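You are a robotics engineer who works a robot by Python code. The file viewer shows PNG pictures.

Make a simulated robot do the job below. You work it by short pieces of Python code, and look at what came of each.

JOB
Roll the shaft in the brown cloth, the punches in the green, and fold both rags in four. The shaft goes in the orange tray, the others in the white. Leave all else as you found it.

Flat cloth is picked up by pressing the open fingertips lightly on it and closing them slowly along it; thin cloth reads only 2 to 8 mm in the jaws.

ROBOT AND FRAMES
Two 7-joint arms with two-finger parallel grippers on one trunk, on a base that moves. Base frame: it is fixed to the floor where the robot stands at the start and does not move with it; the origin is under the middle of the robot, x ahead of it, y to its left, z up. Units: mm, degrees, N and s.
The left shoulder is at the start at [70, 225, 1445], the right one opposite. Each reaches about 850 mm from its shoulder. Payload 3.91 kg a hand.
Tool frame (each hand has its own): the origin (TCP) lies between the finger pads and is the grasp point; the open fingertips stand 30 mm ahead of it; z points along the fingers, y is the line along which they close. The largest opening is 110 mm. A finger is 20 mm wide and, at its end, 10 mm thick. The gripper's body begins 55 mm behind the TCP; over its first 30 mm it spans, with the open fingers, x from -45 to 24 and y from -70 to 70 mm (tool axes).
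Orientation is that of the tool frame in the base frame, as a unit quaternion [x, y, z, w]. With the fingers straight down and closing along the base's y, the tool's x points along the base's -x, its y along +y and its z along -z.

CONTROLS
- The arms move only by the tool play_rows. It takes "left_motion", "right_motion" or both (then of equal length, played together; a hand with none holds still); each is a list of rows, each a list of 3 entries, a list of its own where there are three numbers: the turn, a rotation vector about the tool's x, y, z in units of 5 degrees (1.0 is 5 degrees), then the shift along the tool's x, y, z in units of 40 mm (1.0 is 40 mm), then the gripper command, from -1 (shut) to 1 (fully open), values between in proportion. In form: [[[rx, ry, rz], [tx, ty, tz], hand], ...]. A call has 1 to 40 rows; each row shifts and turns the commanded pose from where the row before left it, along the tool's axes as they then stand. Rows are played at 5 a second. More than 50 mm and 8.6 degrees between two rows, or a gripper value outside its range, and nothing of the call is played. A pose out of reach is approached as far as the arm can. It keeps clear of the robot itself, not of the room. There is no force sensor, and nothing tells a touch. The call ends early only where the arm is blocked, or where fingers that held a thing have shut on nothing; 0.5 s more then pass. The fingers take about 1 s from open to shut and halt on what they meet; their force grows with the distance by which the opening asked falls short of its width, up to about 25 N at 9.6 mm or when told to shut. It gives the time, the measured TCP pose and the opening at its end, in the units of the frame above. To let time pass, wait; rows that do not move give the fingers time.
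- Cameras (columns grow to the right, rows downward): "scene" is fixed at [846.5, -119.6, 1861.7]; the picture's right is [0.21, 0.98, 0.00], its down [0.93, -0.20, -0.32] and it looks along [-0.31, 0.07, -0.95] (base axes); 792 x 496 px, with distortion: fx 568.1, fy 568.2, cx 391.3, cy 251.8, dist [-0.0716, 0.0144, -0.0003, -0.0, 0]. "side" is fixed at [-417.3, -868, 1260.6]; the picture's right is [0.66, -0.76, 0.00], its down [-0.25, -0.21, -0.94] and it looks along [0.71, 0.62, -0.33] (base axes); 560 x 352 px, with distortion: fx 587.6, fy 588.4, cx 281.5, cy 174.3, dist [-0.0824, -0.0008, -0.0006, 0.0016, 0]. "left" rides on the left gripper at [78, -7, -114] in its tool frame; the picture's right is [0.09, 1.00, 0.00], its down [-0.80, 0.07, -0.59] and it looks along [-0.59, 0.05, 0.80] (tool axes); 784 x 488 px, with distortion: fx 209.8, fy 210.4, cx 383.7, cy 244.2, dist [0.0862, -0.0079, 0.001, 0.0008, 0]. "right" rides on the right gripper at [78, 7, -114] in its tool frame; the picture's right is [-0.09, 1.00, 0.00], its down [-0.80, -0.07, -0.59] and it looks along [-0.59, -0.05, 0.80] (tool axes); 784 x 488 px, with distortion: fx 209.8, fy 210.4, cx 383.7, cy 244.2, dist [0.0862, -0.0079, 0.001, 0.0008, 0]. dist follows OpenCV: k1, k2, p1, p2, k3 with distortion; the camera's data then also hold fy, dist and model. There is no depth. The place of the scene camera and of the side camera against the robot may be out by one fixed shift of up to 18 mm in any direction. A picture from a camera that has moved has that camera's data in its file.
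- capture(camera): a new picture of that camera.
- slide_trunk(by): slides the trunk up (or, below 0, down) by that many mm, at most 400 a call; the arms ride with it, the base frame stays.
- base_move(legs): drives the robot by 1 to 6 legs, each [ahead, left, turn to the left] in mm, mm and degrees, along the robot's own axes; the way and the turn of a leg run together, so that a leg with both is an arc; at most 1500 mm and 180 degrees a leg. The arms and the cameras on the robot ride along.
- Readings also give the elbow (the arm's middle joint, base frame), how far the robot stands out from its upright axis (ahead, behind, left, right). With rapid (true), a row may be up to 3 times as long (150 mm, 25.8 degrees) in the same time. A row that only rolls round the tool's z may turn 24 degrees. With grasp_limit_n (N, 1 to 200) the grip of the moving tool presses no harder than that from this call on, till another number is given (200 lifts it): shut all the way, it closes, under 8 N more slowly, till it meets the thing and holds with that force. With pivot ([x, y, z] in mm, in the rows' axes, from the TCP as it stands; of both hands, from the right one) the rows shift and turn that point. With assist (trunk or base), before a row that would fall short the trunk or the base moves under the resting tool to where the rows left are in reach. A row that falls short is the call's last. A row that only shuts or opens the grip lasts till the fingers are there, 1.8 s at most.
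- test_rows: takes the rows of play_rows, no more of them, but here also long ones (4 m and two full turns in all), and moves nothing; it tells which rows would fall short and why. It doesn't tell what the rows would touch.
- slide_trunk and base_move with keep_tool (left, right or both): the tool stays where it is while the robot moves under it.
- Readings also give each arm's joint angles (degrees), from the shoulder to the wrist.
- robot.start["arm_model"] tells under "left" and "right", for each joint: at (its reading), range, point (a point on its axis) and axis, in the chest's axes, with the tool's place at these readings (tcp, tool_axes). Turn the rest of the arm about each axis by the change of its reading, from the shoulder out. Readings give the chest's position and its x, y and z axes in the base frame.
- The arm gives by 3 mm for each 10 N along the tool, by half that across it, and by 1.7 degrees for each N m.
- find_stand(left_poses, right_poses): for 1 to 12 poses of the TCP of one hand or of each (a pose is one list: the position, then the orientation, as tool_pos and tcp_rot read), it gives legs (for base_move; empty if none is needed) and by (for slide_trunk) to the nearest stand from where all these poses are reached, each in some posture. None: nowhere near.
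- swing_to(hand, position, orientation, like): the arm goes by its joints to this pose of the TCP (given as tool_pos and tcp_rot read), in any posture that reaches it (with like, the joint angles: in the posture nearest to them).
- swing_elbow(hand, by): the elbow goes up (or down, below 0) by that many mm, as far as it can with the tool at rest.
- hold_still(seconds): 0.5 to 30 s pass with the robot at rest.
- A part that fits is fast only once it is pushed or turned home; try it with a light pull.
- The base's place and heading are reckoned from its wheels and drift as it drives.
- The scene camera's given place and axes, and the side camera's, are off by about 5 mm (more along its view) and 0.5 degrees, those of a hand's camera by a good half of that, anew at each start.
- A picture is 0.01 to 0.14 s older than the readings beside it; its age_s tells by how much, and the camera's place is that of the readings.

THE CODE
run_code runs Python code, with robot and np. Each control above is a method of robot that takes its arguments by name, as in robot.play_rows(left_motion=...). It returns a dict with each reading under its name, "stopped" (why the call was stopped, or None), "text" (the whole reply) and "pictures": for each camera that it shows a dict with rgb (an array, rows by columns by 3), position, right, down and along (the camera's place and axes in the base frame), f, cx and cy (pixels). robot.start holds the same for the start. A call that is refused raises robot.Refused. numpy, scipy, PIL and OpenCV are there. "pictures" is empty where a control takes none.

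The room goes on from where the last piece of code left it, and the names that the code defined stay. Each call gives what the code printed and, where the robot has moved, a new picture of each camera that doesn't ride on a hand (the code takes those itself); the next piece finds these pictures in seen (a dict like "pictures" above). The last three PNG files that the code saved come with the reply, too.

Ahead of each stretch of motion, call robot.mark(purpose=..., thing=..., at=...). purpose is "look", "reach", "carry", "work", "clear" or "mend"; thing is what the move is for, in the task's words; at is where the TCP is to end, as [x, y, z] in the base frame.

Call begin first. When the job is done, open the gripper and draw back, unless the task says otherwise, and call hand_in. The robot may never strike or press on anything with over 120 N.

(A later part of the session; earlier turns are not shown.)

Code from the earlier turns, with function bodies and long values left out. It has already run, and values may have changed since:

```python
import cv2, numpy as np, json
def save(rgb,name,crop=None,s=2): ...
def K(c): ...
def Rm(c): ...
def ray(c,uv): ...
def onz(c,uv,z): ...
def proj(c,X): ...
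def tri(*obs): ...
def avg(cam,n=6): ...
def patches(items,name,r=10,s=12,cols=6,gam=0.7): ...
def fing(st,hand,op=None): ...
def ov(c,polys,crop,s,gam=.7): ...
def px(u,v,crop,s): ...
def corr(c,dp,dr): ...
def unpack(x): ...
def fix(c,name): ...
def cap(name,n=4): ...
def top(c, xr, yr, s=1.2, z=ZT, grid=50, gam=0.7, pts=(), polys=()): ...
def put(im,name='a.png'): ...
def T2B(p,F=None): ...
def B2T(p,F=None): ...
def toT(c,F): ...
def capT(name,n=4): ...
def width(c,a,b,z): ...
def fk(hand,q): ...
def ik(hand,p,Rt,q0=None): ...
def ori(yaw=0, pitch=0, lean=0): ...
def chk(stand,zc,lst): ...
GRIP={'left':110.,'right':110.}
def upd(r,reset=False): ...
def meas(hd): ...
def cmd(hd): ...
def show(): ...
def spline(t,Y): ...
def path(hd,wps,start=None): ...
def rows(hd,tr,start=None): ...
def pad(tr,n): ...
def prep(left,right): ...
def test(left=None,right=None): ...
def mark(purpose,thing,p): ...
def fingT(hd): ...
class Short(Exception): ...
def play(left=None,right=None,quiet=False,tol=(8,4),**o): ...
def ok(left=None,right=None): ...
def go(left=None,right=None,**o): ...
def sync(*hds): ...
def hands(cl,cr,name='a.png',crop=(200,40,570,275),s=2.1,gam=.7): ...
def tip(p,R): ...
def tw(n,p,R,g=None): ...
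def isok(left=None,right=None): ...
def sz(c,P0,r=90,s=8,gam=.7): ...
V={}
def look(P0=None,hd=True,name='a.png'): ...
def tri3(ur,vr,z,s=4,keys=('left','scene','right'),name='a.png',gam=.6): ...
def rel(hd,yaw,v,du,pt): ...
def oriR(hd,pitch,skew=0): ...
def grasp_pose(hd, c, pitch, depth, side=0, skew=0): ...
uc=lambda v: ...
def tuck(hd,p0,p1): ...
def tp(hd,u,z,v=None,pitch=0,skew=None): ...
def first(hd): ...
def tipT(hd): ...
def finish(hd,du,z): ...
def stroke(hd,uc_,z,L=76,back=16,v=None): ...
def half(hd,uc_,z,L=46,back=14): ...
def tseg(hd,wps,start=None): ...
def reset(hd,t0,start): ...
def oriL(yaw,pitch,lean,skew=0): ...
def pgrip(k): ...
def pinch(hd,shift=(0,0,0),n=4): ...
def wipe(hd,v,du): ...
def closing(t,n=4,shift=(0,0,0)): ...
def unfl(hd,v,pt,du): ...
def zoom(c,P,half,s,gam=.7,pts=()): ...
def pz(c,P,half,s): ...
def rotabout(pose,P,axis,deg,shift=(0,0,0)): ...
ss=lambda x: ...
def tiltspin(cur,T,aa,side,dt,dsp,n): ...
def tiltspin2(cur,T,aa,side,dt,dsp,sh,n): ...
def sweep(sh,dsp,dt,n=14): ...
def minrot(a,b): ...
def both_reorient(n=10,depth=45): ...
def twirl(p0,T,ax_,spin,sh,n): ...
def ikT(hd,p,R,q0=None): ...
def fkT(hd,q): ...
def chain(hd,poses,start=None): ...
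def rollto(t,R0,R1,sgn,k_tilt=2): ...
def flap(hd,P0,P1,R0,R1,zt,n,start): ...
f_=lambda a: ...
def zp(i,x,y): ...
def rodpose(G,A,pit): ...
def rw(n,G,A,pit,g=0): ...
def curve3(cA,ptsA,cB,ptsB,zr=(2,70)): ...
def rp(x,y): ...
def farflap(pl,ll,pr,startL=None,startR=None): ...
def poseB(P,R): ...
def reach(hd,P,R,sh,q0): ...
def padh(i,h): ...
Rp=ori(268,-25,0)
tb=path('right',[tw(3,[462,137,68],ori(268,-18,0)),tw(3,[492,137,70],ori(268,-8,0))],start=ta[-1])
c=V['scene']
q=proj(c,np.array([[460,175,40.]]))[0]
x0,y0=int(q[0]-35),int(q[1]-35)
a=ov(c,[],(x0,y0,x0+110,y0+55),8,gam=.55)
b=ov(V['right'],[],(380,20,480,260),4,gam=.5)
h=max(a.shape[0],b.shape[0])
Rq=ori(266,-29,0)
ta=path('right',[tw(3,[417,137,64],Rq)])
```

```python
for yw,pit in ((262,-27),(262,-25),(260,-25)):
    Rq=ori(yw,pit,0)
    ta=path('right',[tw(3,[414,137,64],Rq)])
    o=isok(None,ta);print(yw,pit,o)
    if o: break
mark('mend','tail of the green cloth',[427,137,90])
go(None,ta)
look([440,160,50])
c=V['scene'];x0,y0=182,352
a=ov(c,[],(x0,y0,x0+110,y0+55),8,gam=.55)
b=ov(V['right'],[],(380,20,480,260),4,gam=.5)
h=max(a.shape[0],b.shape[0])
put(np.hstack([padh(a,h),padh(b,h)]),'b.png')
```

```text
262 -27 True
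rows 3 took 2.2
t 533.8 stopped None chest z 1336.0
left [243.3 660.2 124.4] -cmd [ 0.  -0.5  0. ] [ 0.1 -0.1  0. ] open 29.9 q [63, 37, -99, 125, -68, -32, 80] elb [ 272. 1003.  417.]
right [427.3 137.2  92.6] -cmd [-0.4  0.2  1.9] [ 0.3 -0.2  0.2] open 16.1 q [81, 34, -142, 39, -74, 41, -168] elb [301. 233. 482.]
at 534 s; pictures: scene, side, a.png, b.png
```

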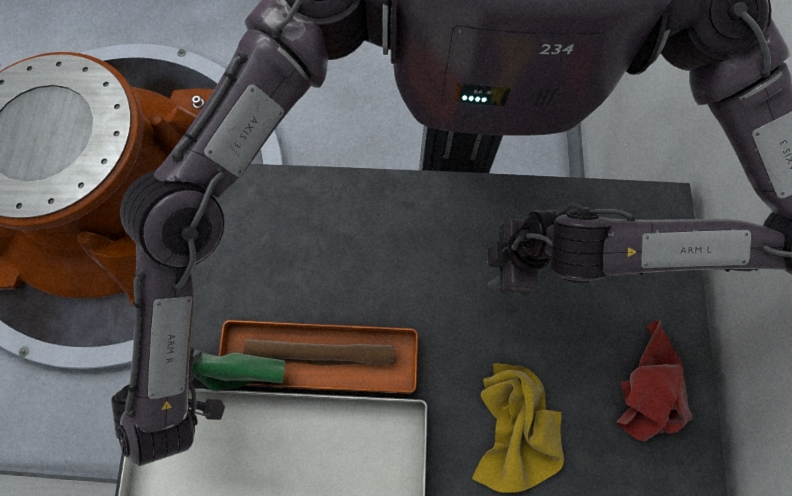

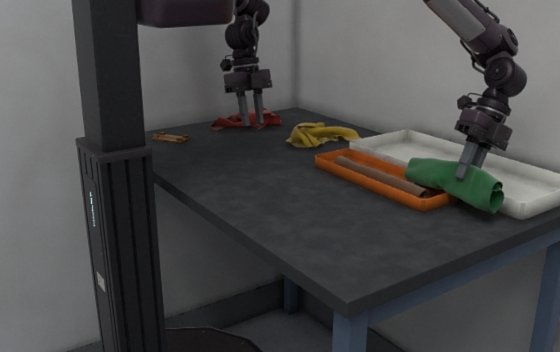

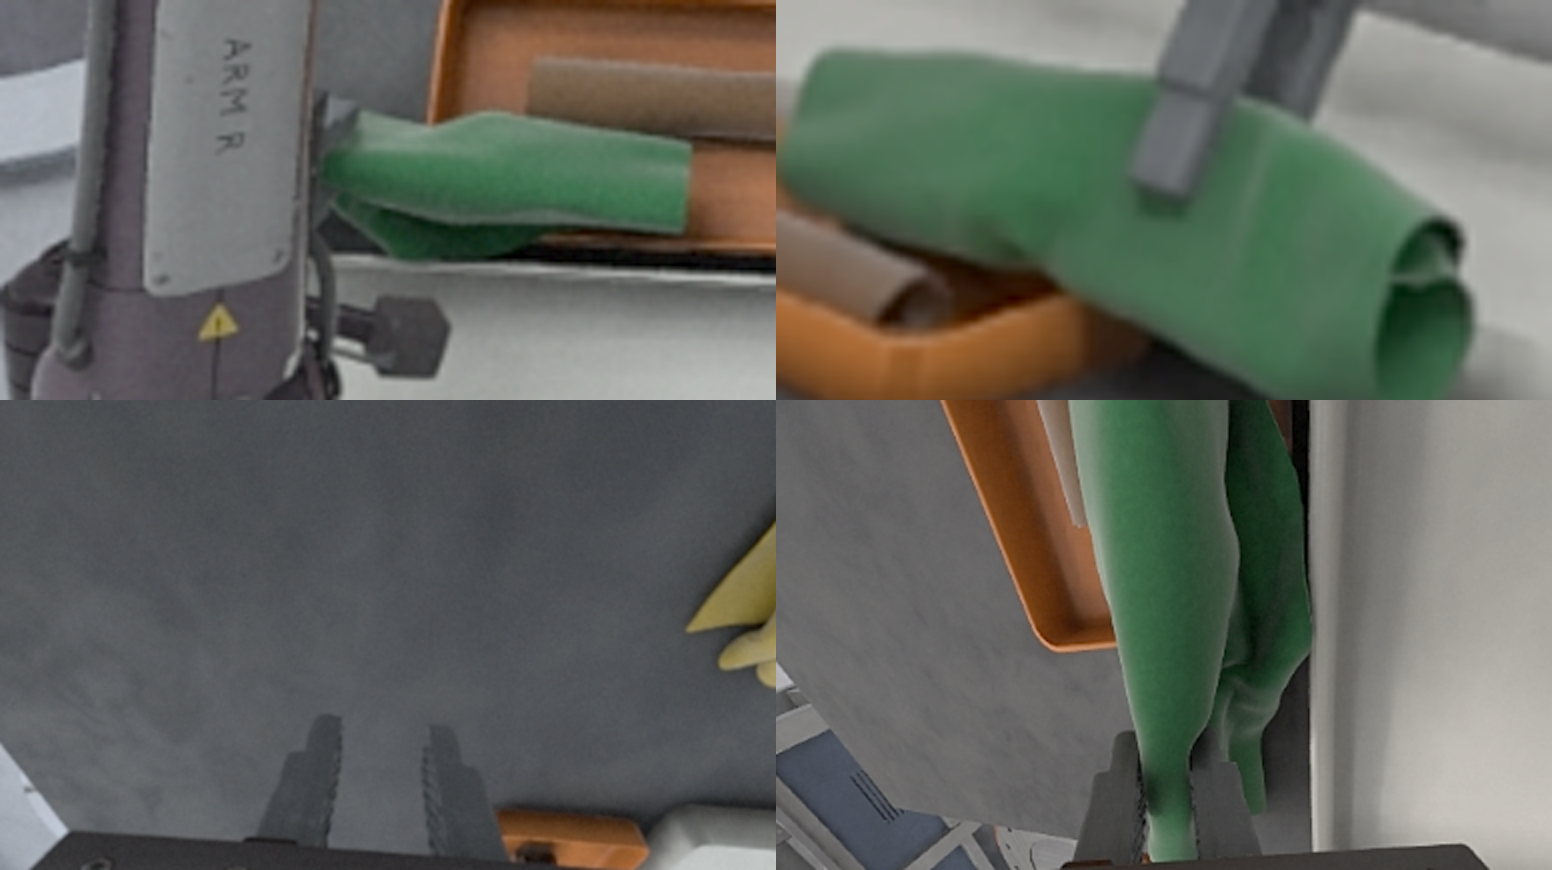

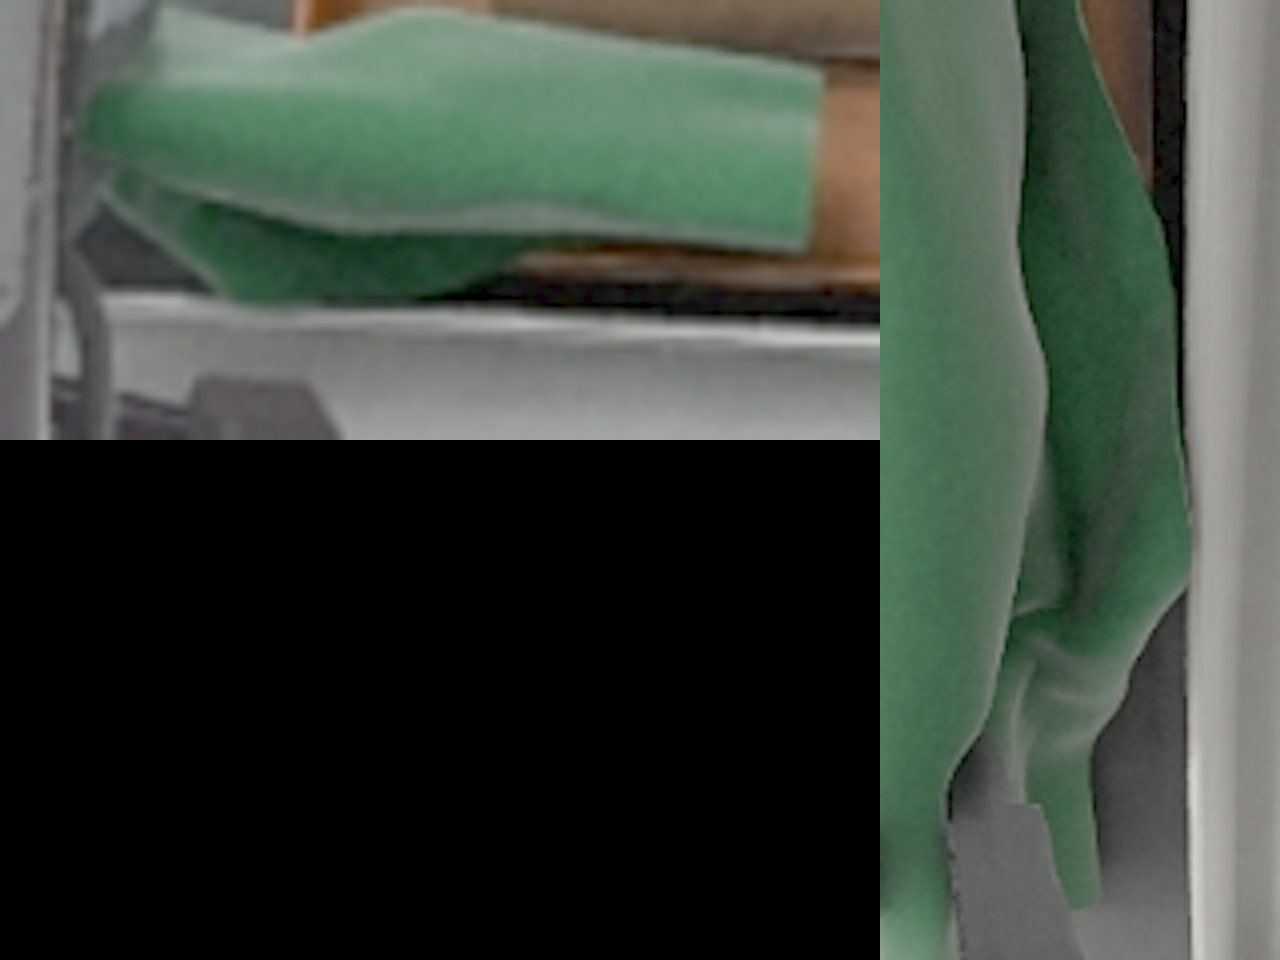

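```python
ta=path('right',[tw(2,[421,137,74],ori(262,-27,0)),tw(3,[446,137,72],ori(263,-23,0))])
print(isok(None,ta))
mark('carry','punches rolled in the green cloth',[458,137,100])
go(None,ta)
look([450,160,50])
c=V['scene'];x0,y0=182,352
a=ov(c,[],(x0,y0,x0+110,y0+55),8,gam=.55)
b=ov(V['right'],[],(380,20,480,260),4,gam=.5)
h=max(a.shape[0],b.shape[0])
put(np.hstack([padh(a,h),padh(b,h)]),'b.png')
```

```text
True
rows 5 took 1.8
t 535.6 stopped None chest z 1336.0
left [243.6 660.2 124.4] -cmd [ 0.3 -0.4  0. ] [0. 0. 0.] open 29.9 q [63, 37, -99, 125, -68, -32, 80] elb [ 272. 1003.  417.]
right [458.1 137.6 100.6] -cmd [0.4 0.6 1. ] [-0.  0. -0.] open 16.1 q [81, 31, -143, 34, -73, 44, -169] elb [309. 246. 480.]
at 536 s; pictures: scene, side, a.png, b.png
```

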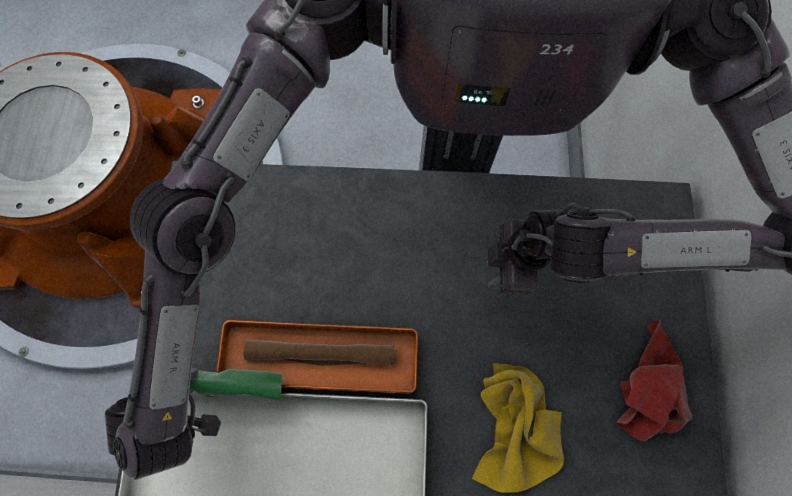

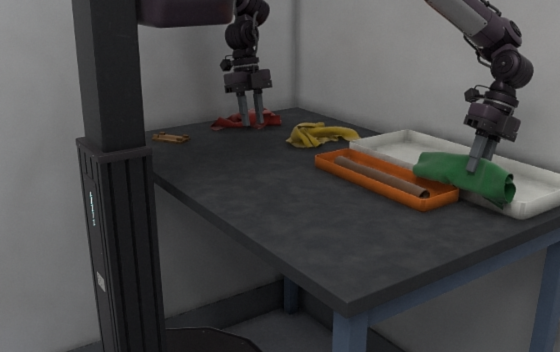

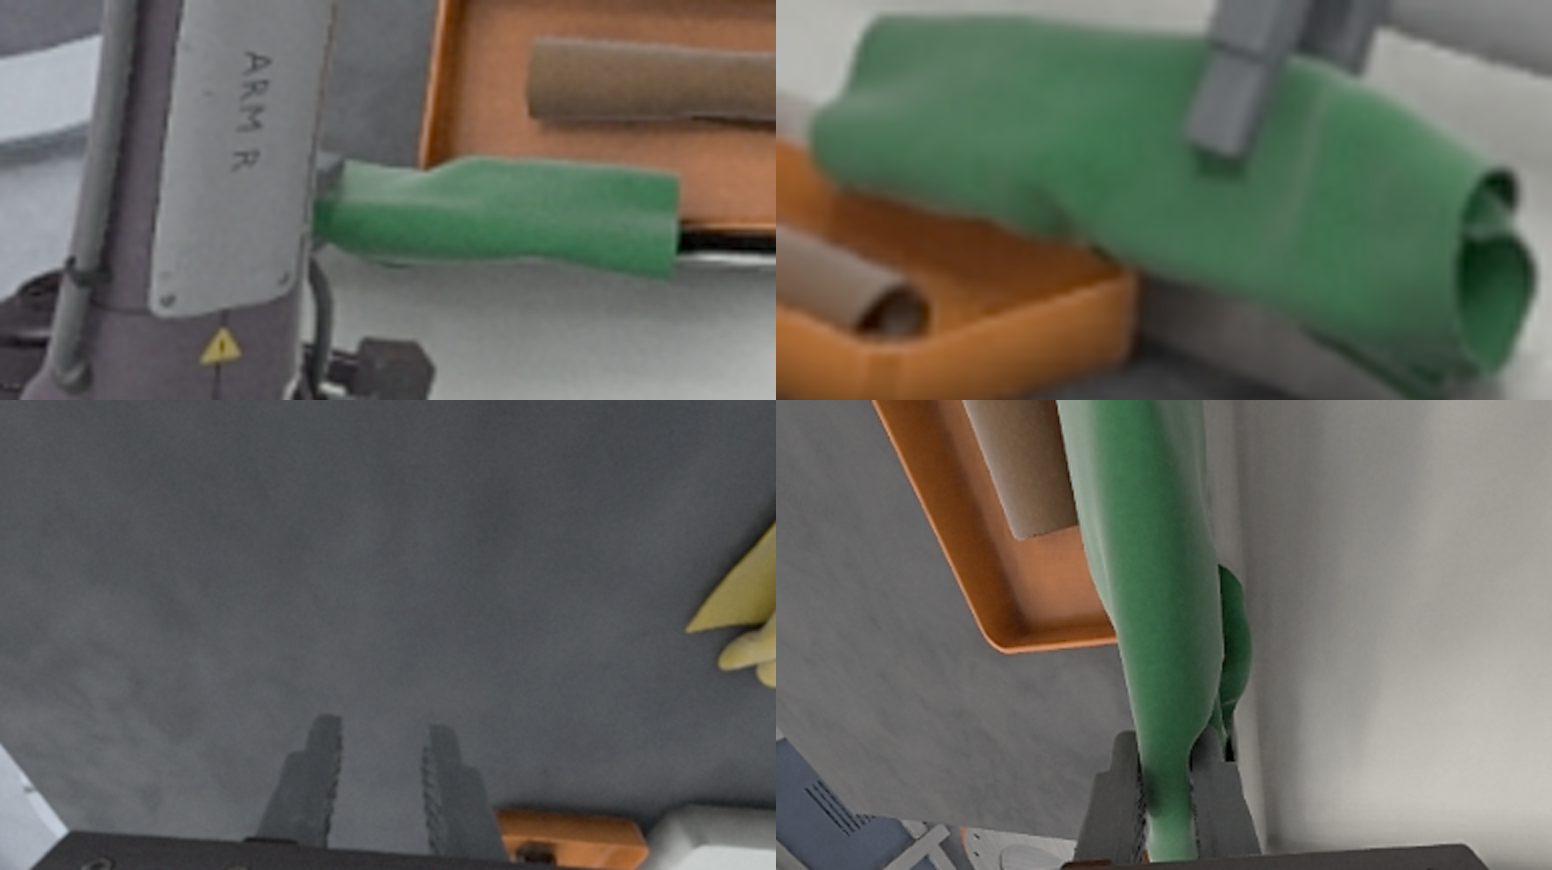

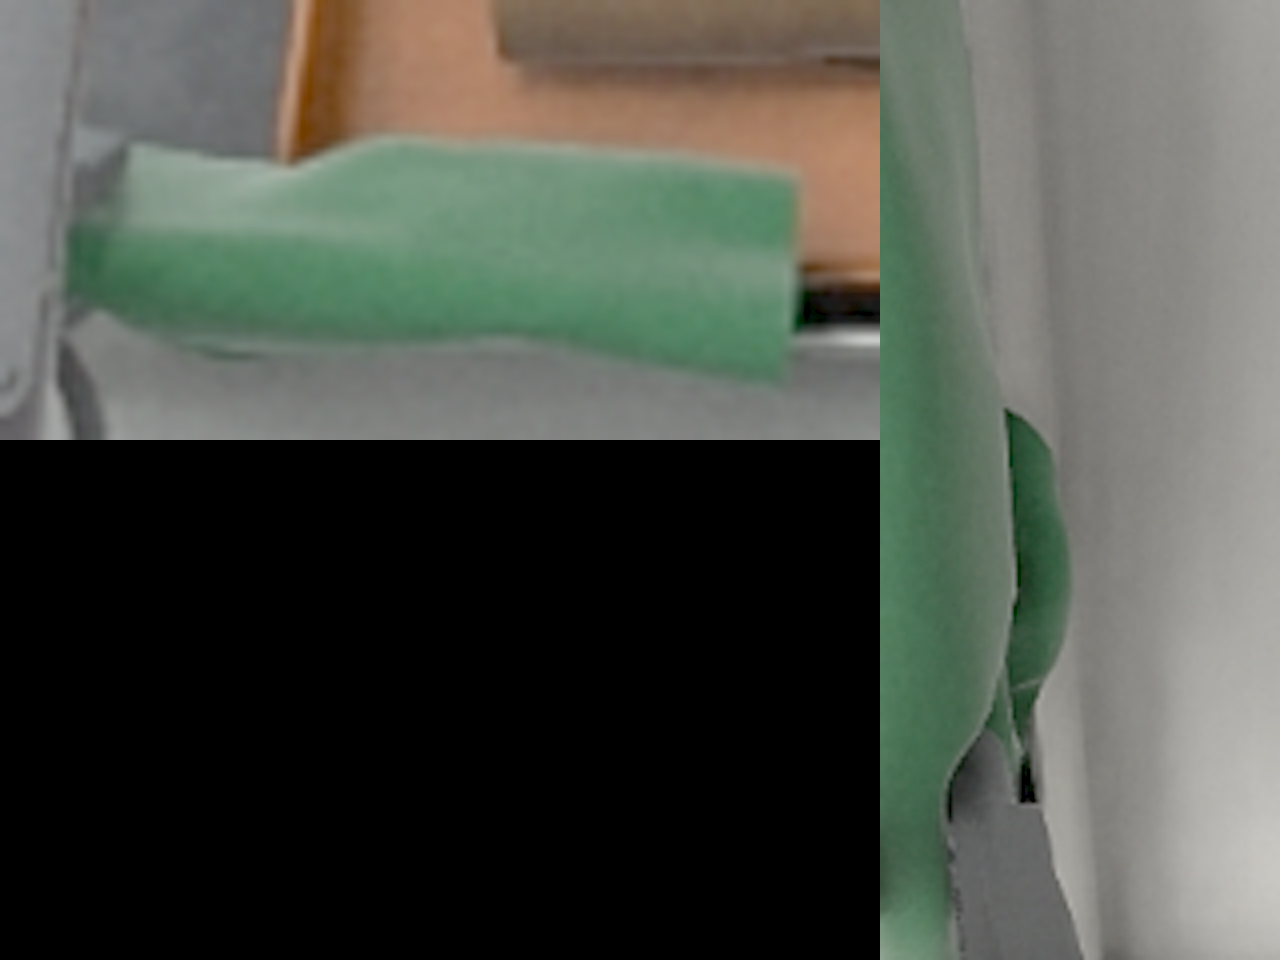

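```python
ta=path('right',[tw(2,[463,137,68.5],ori(265,-18,0)),tw(3,[490,137,67],ori(267,-10,0))])
print(isok(None,ta))
mark('carry','punches rolled in the green cloth',[495,137,97])
go(None,ta)
look([480,160,50])
```

```text
True
rows 5 took 1.5
t 537.1 stopped None chest z 1336.0
left [243.3 660.3 124.4] -cmd [ 0.  -0.4  0. ] [ 0.1 -0.1  0. ] open 29.9 q [63, 37, -99, 125, -68, -32, 80] elb [ 272. 1003.  417.]
right [493.4 137.6  99.1] -cmd [-1.8  0.6  2.6] [-0.1  0.3  0.1] open 16.1 q [85, 41, -132, 46, -63, 29, -166] elb [286. 206. 504.]
at 538 s; pictures: scene, side, a.png
```

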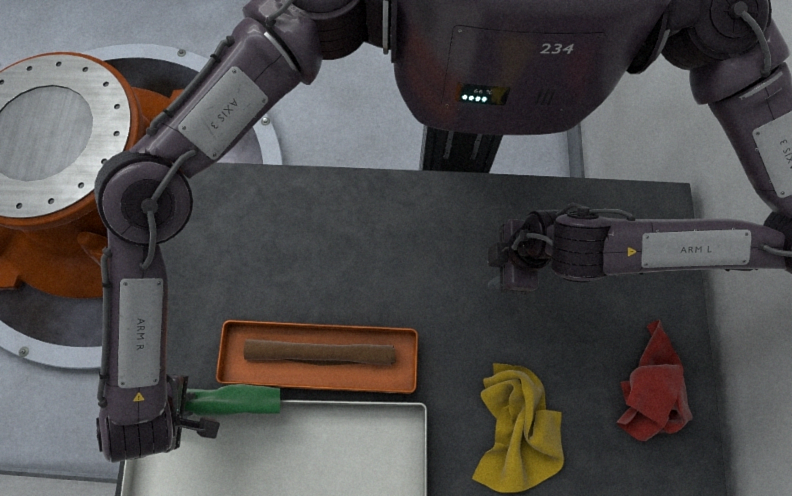

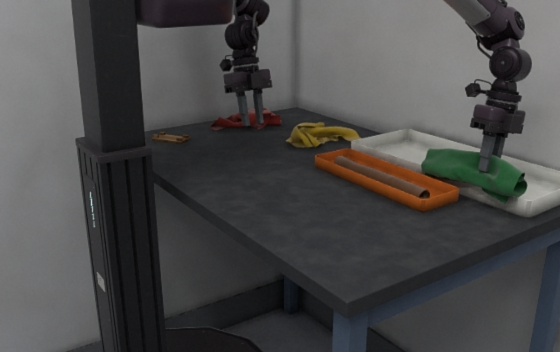

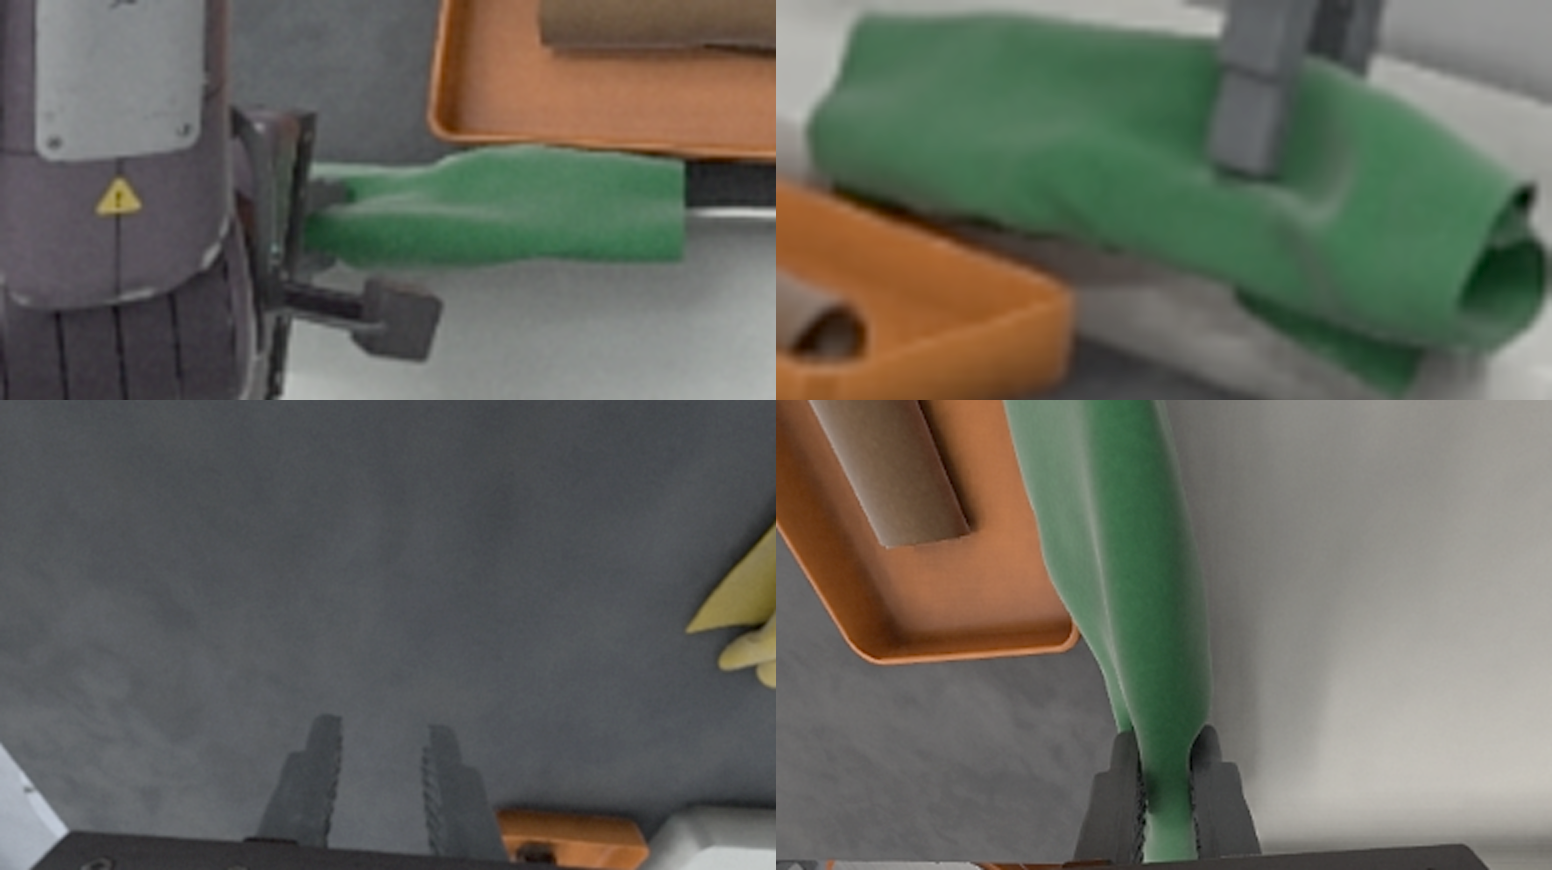

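```python
a=top(V['scene'],(420,700),(0,600),s=2,z=38.5,grid=20)
b=top(V['right'],(420,720),(0,600),s=2,z=38.5,grid=20)
put(np.vstack([a,b]),'b.png')
```

```text
at 538 s; pictures: b.png
```

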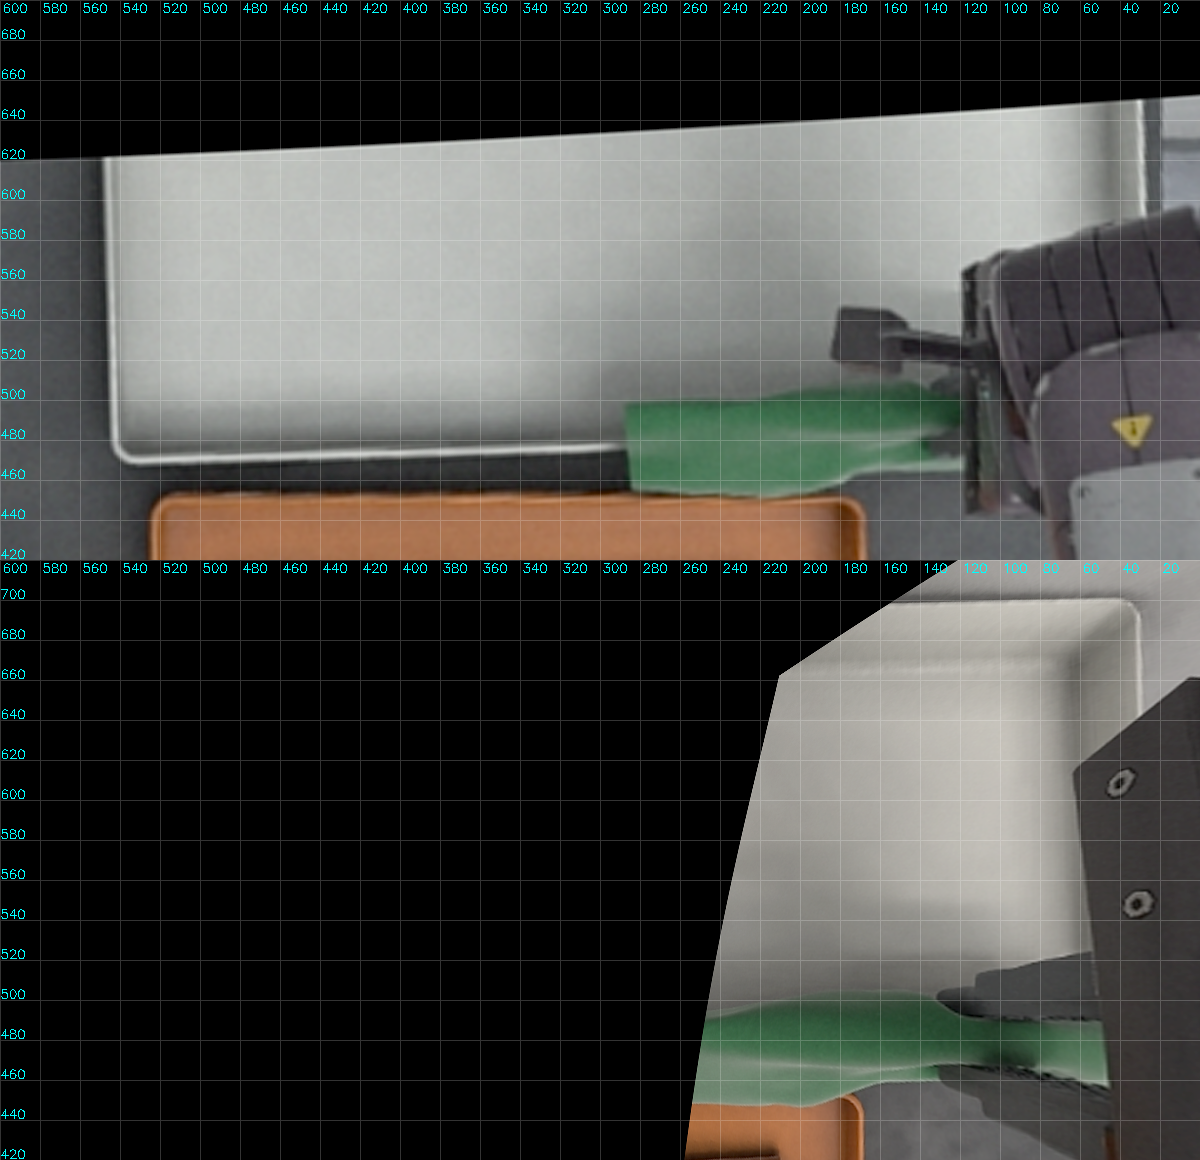

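```python
ta=path('right',[tw(2,[490,137,77],ori(267,-9,0)),tw(3,[506,137,76],ori(267,-5,0))])
print(isok(None,ta))
mark('carry','punches rolled in the green cloth',[508,137,106])
go(None,ta)
look([495,160,50])
```

```text
True
rows 5 took 2.7
t 539.8 stopped None chest z 1336.0
left [243.4 660.2 124.4] -cmd [ 0.1 -0.5  0. ] [ 0.1 -0.1  0. ] open 29.9 q [63, 37, -99, 125, -68, -32, 80] elb [ 272. 1003.  417.]
right [508.  137.6 107.5] -cmd [-0.6  0.6  1.6] [-0.1 -0.2  0. ] open 16.1 q [88, 45, -130, 52, -59, 24, -164] elb [273. 189. 515.]
at 540 s; pictures: scene, side, a.png
```

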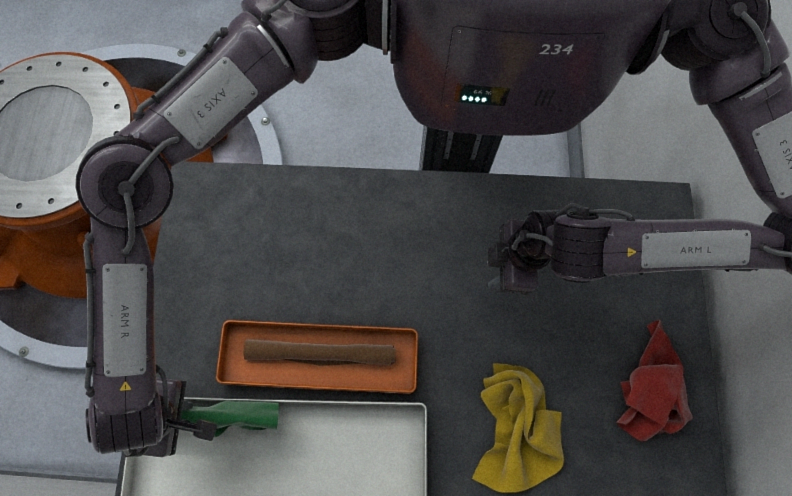

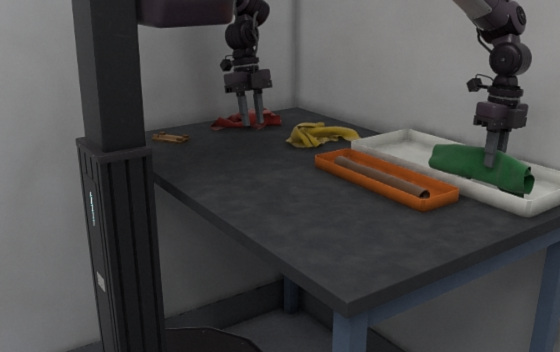

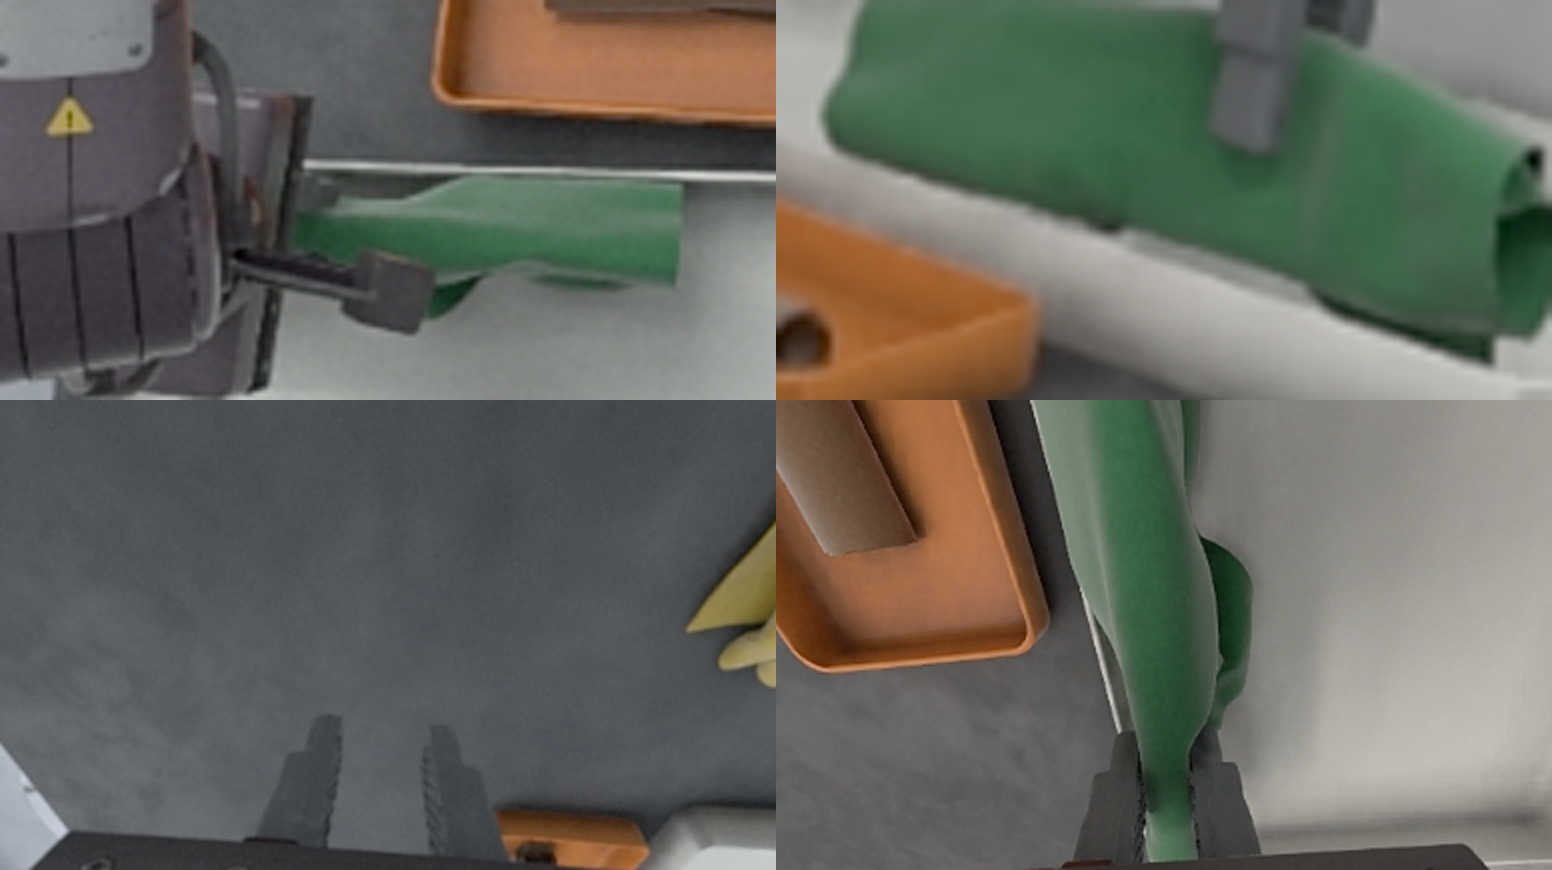

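```python
c=V['scene'];x0,y0=178,385
a=ov(c,[],(x0,y0,x0+110,y0+60),8,gam=.55)
b=ov(V['right'],[],(380,20,480,260),4,gam=.5)
d=zoom(V['side'],[505,165,45],(62,30),7,gam=.55)
a=np.vstack([a,np.pad(d,((0,0),(0,a.shape[1]-d.shape[1]),(0,0)))])
h=max(a.shape[0],b.shape[0])
put(np.hstack([padh(a,h),padh(b,h)]),'b.png')
```

```text
at 540 s; pictures: b.png
```

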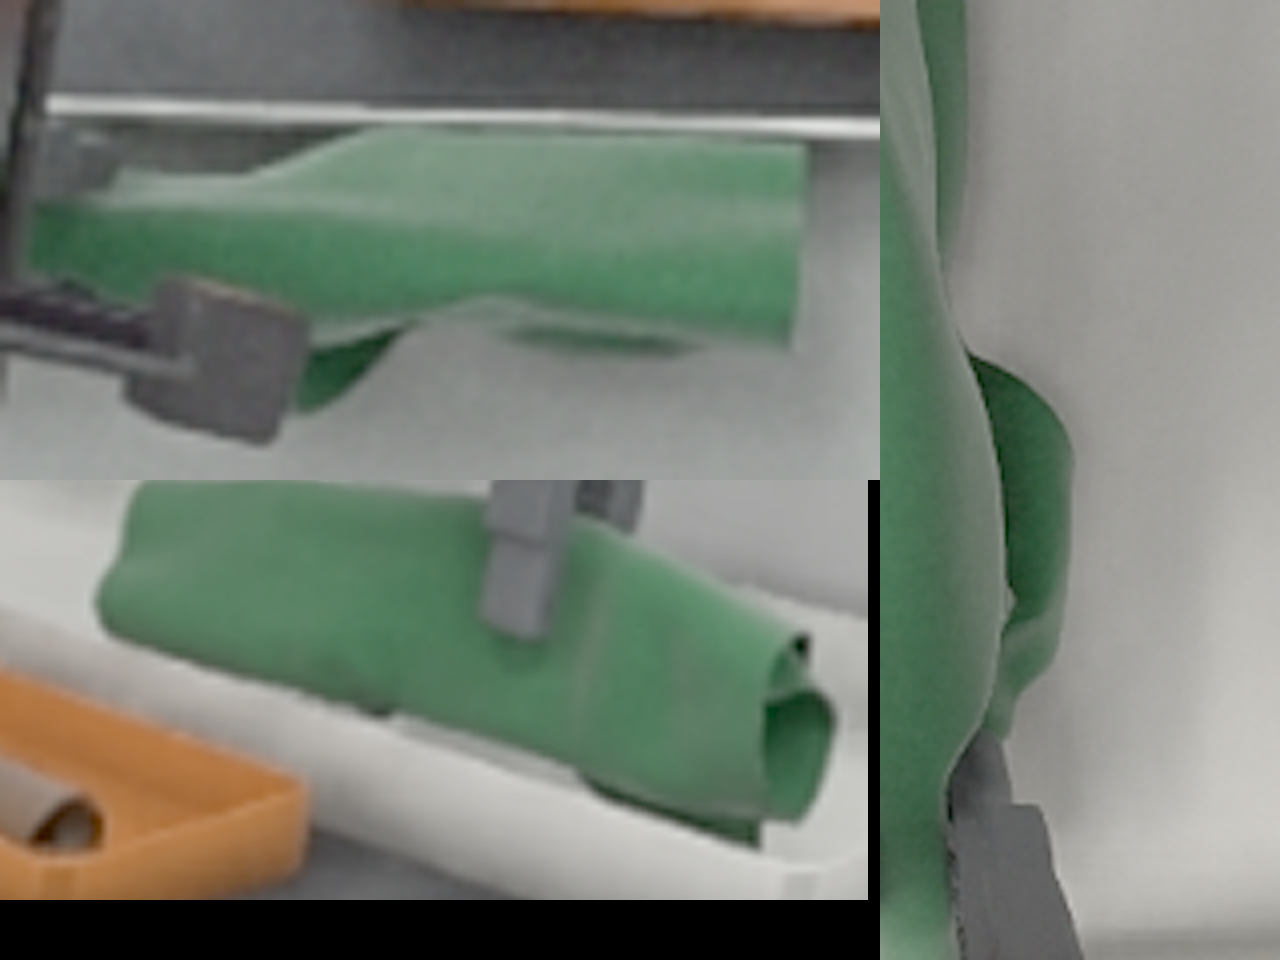

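```python
for pe in (-3,0,3,6):
    ta=path('right',[tw(2,[509,137,60],ori(267,-7,0)),tw(3,[528,137,41],ori(267,-4+pe/3,0)),tw(3,[552,137,30],ori(267,pe,0))])
    o=isok(None,ta);print(pe,o)
    if o: break
mark('carry','punches rolled in the green cloth',[552,137,60])
go(None,ta)
look([545,160,25])
```

```text
-3 True
rows 8 took 2.4
t 542.2 stopped None chest z 1336.1
left [243.1 660.4 124.4] -cmd [-0.1 -0.2  0. ] [ 0.  -0.2  0. ] open 29.9 q [63, 36, -99, 125, -68, -32, 80] elb [ 272. 1002.  417.]
right [553.7 137.5  62.5] -cmd [0.1 0.5 2.5] [-0.3 -0.1 -0.1] open 16.1 q [73, 27, -138, 20, -50, 42, -162] elb [308. 266. 443.]
at 543 s; pictures: scene, side, a.png
```

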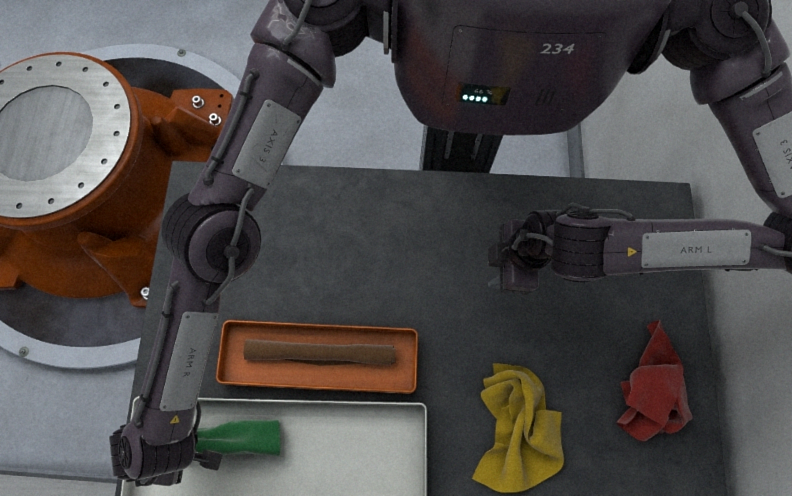

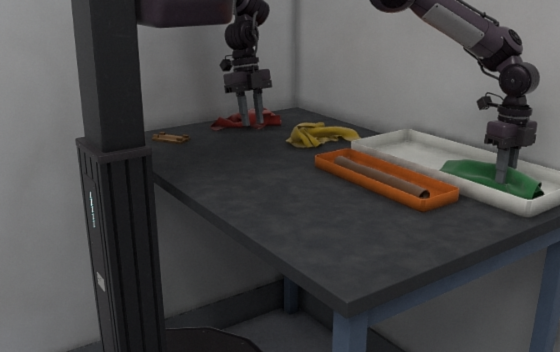

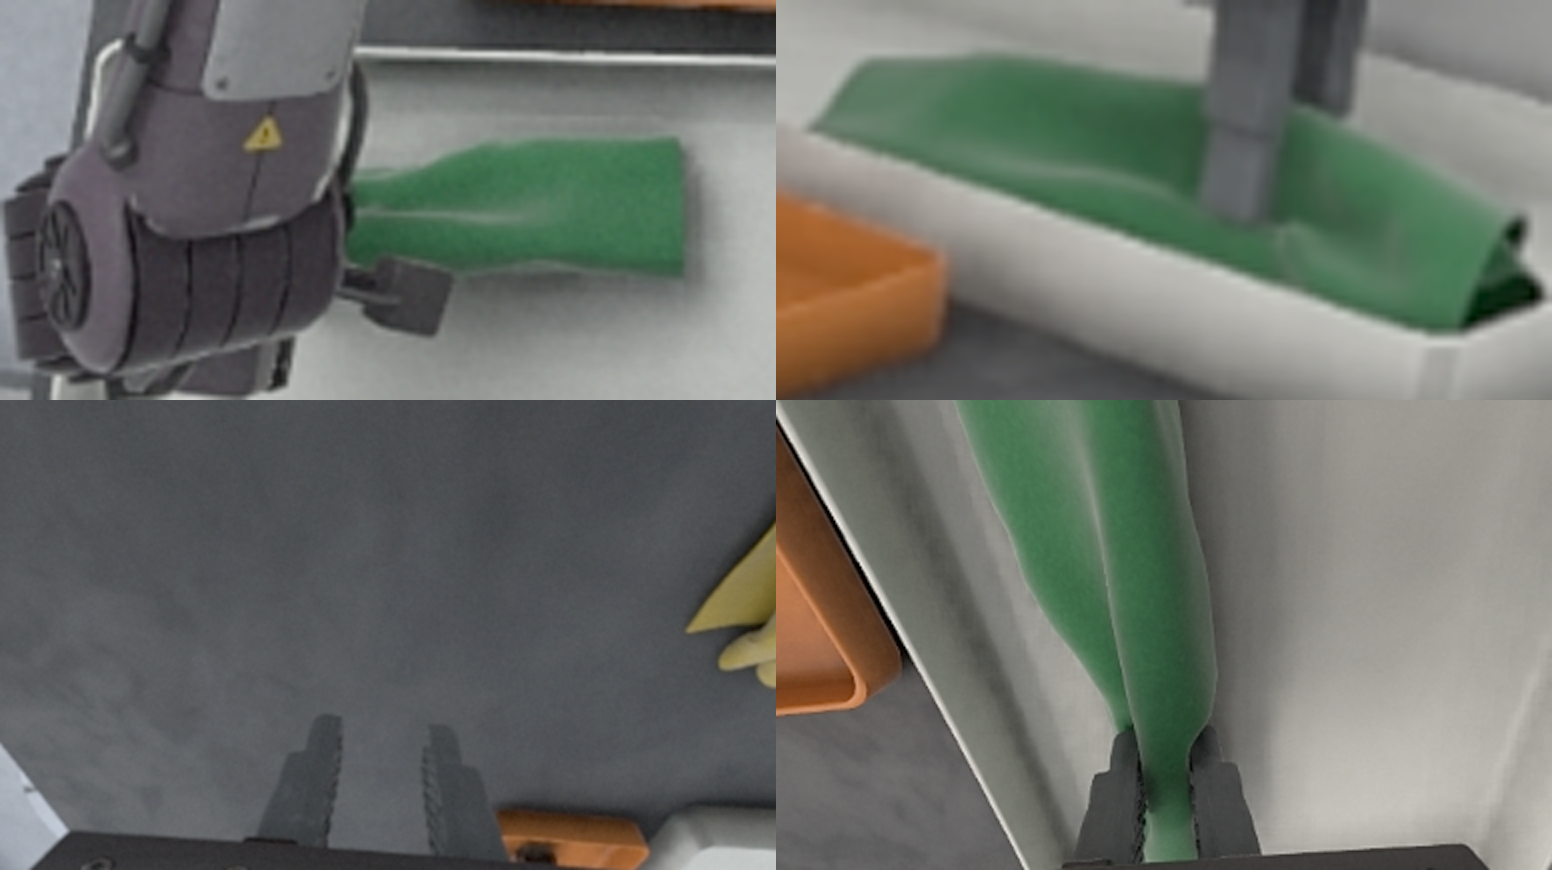

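```python
Rr=cmd('right')[1]
print(GRIP)
ta=path('right',[tw(1,[552,137,30],Rr,17),tw(4,[546,137,30],Rr,42),tw(1,[545,137,31],Rr,44),tw(3,[543,137,75],Rr,44),tw(3,[520,150,130],ori(262,0,0),44)])
print(isok(None,ta))
mark('clear','punches rolled in the green cloth',[520,150,160])
go(None,ta)
look([545,160,25])
```

```text
{'left': np.float64(30.0), 'right': np.float64(0.0)}
True
rows 12 took 3.9
t 546.1 stopped None chest z 1336.0
left [243.9 660.5 124.3] -cmd [ 0.7 -0.1 -0.1] [0. 0. 0.] open 29.9 q [63, 37, -99, 125, -68, -32, 80] elb [ 272. 1003.  417.]
right [519.5 150.5 161.9] -cmd [-0.5  0.5  1.9] [ 0.  -0.2  0. ] open 45.1 q [95, 52, -125, 63, -63, 16, -158] elb [247. 163. 543.]
at 546 s; pictures: scene, side, a.png
```

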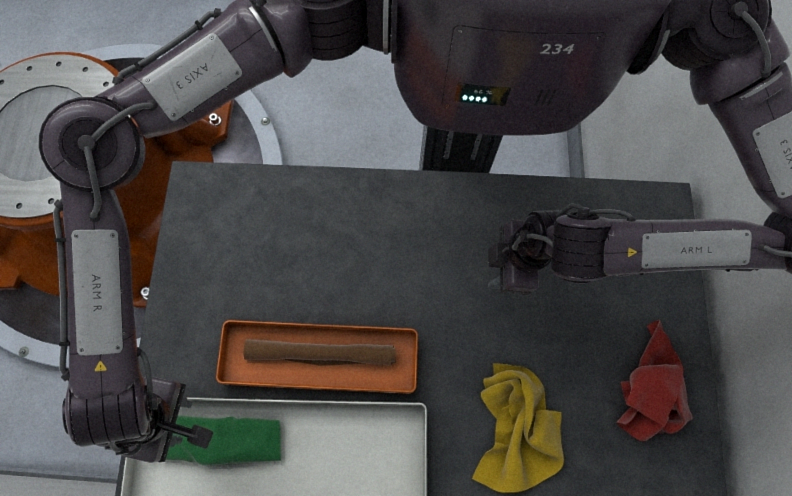

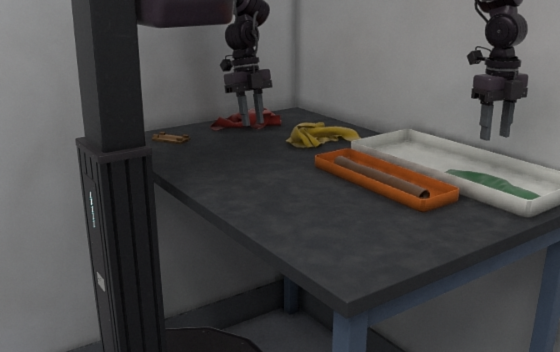

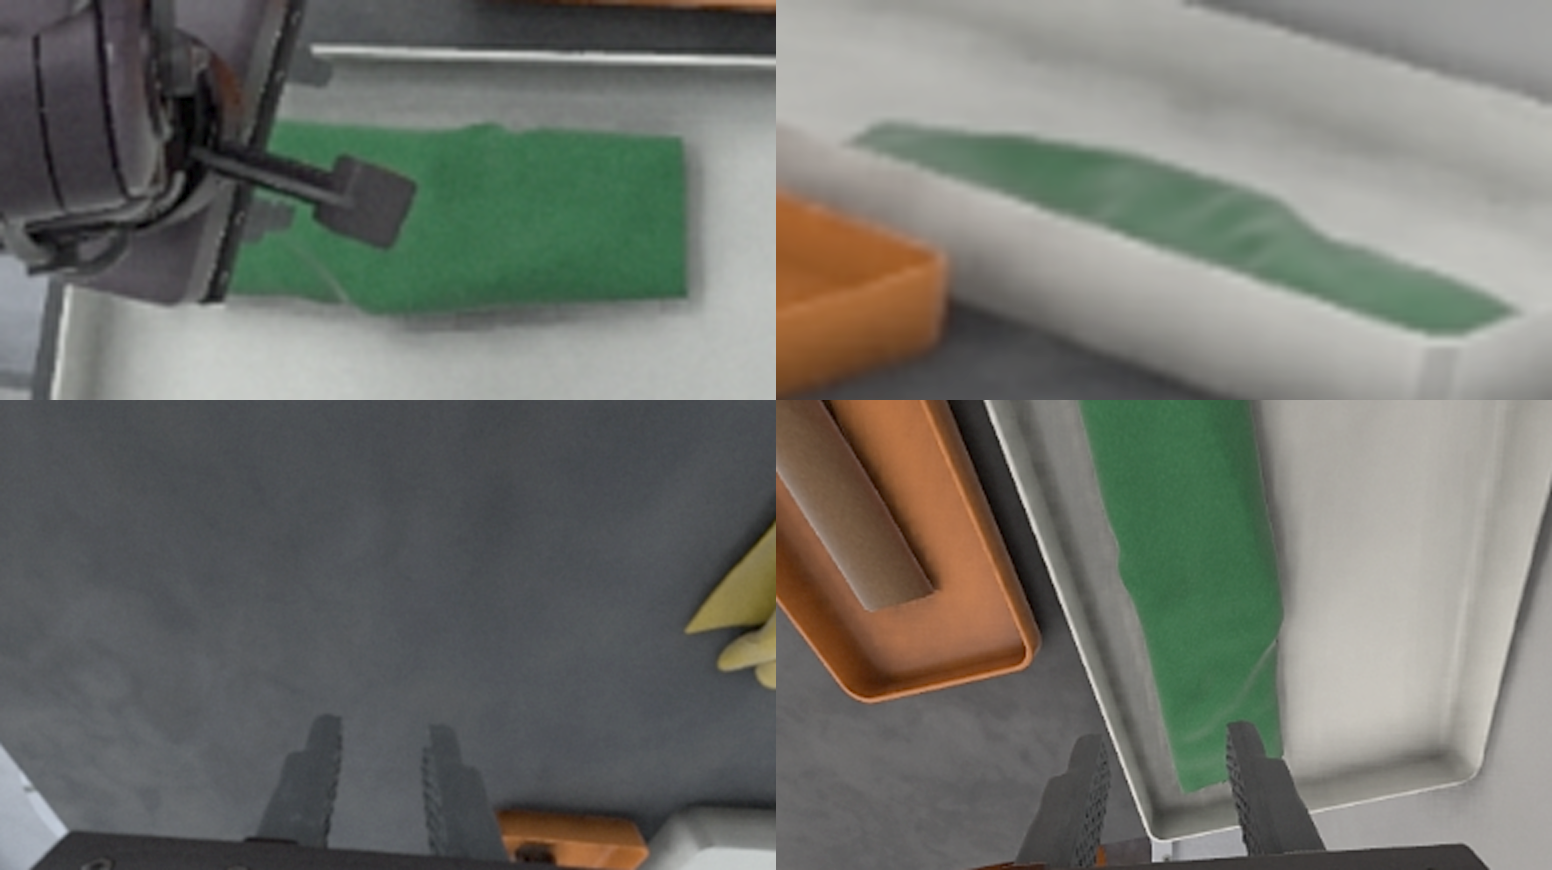

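```python
def avg(cam,n=4):
    cs=[capT(cam) for _ in range(n)];c=dict(cs[0]);c['rgb']=np.mean([x['rgb'].astype(float) for x in cs],0).round().astype(np.uint8);return c
V['scene']=avg('scene');V['side']=avg('side');V['left']=capT('left')
a=top(V['scene'],(270,640),(590,1080),s=3,z=10,grid=50,gam=.6)
put(a,'a.png')
b=zoom(V['side'],[450,820,15],(90,25),9,gam=.6)
put(b,'b.png')
c=ov(V['left'],[],(450,0,784,300),4,gam=.6);put(c,'c.png')
```

```text
Traceback (most recent call last):
  File "code7", line 13, in capT
    def capT(name,n=4): return toT(cap(name,n),FR0 if name in('scene','side') else FR)
                                   ~~~^^^^^^^^
  File "code6", line 12, in cap
    def cap(name,n=4): return fix(avg(name,n),name)
                                  ~~~^^^^^^^^
  File "code218", line 2, in avg
    cs=[capT(cam) for _ in range(n)];c=dict(cs[0]);c['rgb']=np.mean([x['rgb'].astype(float) for x in cs],0).round().astype(np.uint8);return c
        ~~~~^^^^^
  File "code7", line 13, in capT
    def capT(name,n=4): return toT(cap(name,n),FR0 if name in('scene','side') else FR)
                                   ~~~^^^^^^^^
RecursionError: maximum recursion depth exceeded
at 546 s; pictures: none, as the robot has not moved
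```

```python
def avg(name,n=4):
    cs=[robot.capture(camera=name)['pictures'][name] for _ in range(n)]
    c=dict(cs[0]);c['rgb']=np.mean([x['rgb'].astype(float) for x in cs],0).round().astype(np.uint8);return c
old=V['scene']
V['scene']=capT('scene',6);V['side']=capT('side',6);V['left']=capT('left')
print(old['position'],V['scene']['position'],[k for k in old],[k for k in V['scene']])
a=top(V['scene'],(270,640),(590,1080),s=3,z=10,grid=50,gam=.6)
put(a,'a.png')
b=zoom(V['side'],[450,820,15],(90,25),9,gam=.6)
put(b,'b.png')
c=ov(V['left'],[],(450,0,784,300),4,gam=.6);put(c,'c.png')
```

```text
[ 530.14456496  480.08733956 1061.57372774] [ 530.14456496  480.08733956 1061.57372774] ['position', 'right', 'down', 'along', 'f', 'cx', 'cy', 'fy', 'dist', 'model', 'age_s', 'rgb'] ['position', 'right', 'down', 'along', 'f', 'cx', 'cy', 'fy', 'dist', 'model', 'age_s', 'rgb']
at 546 s; pictures: a.png, b.png, c.png
```

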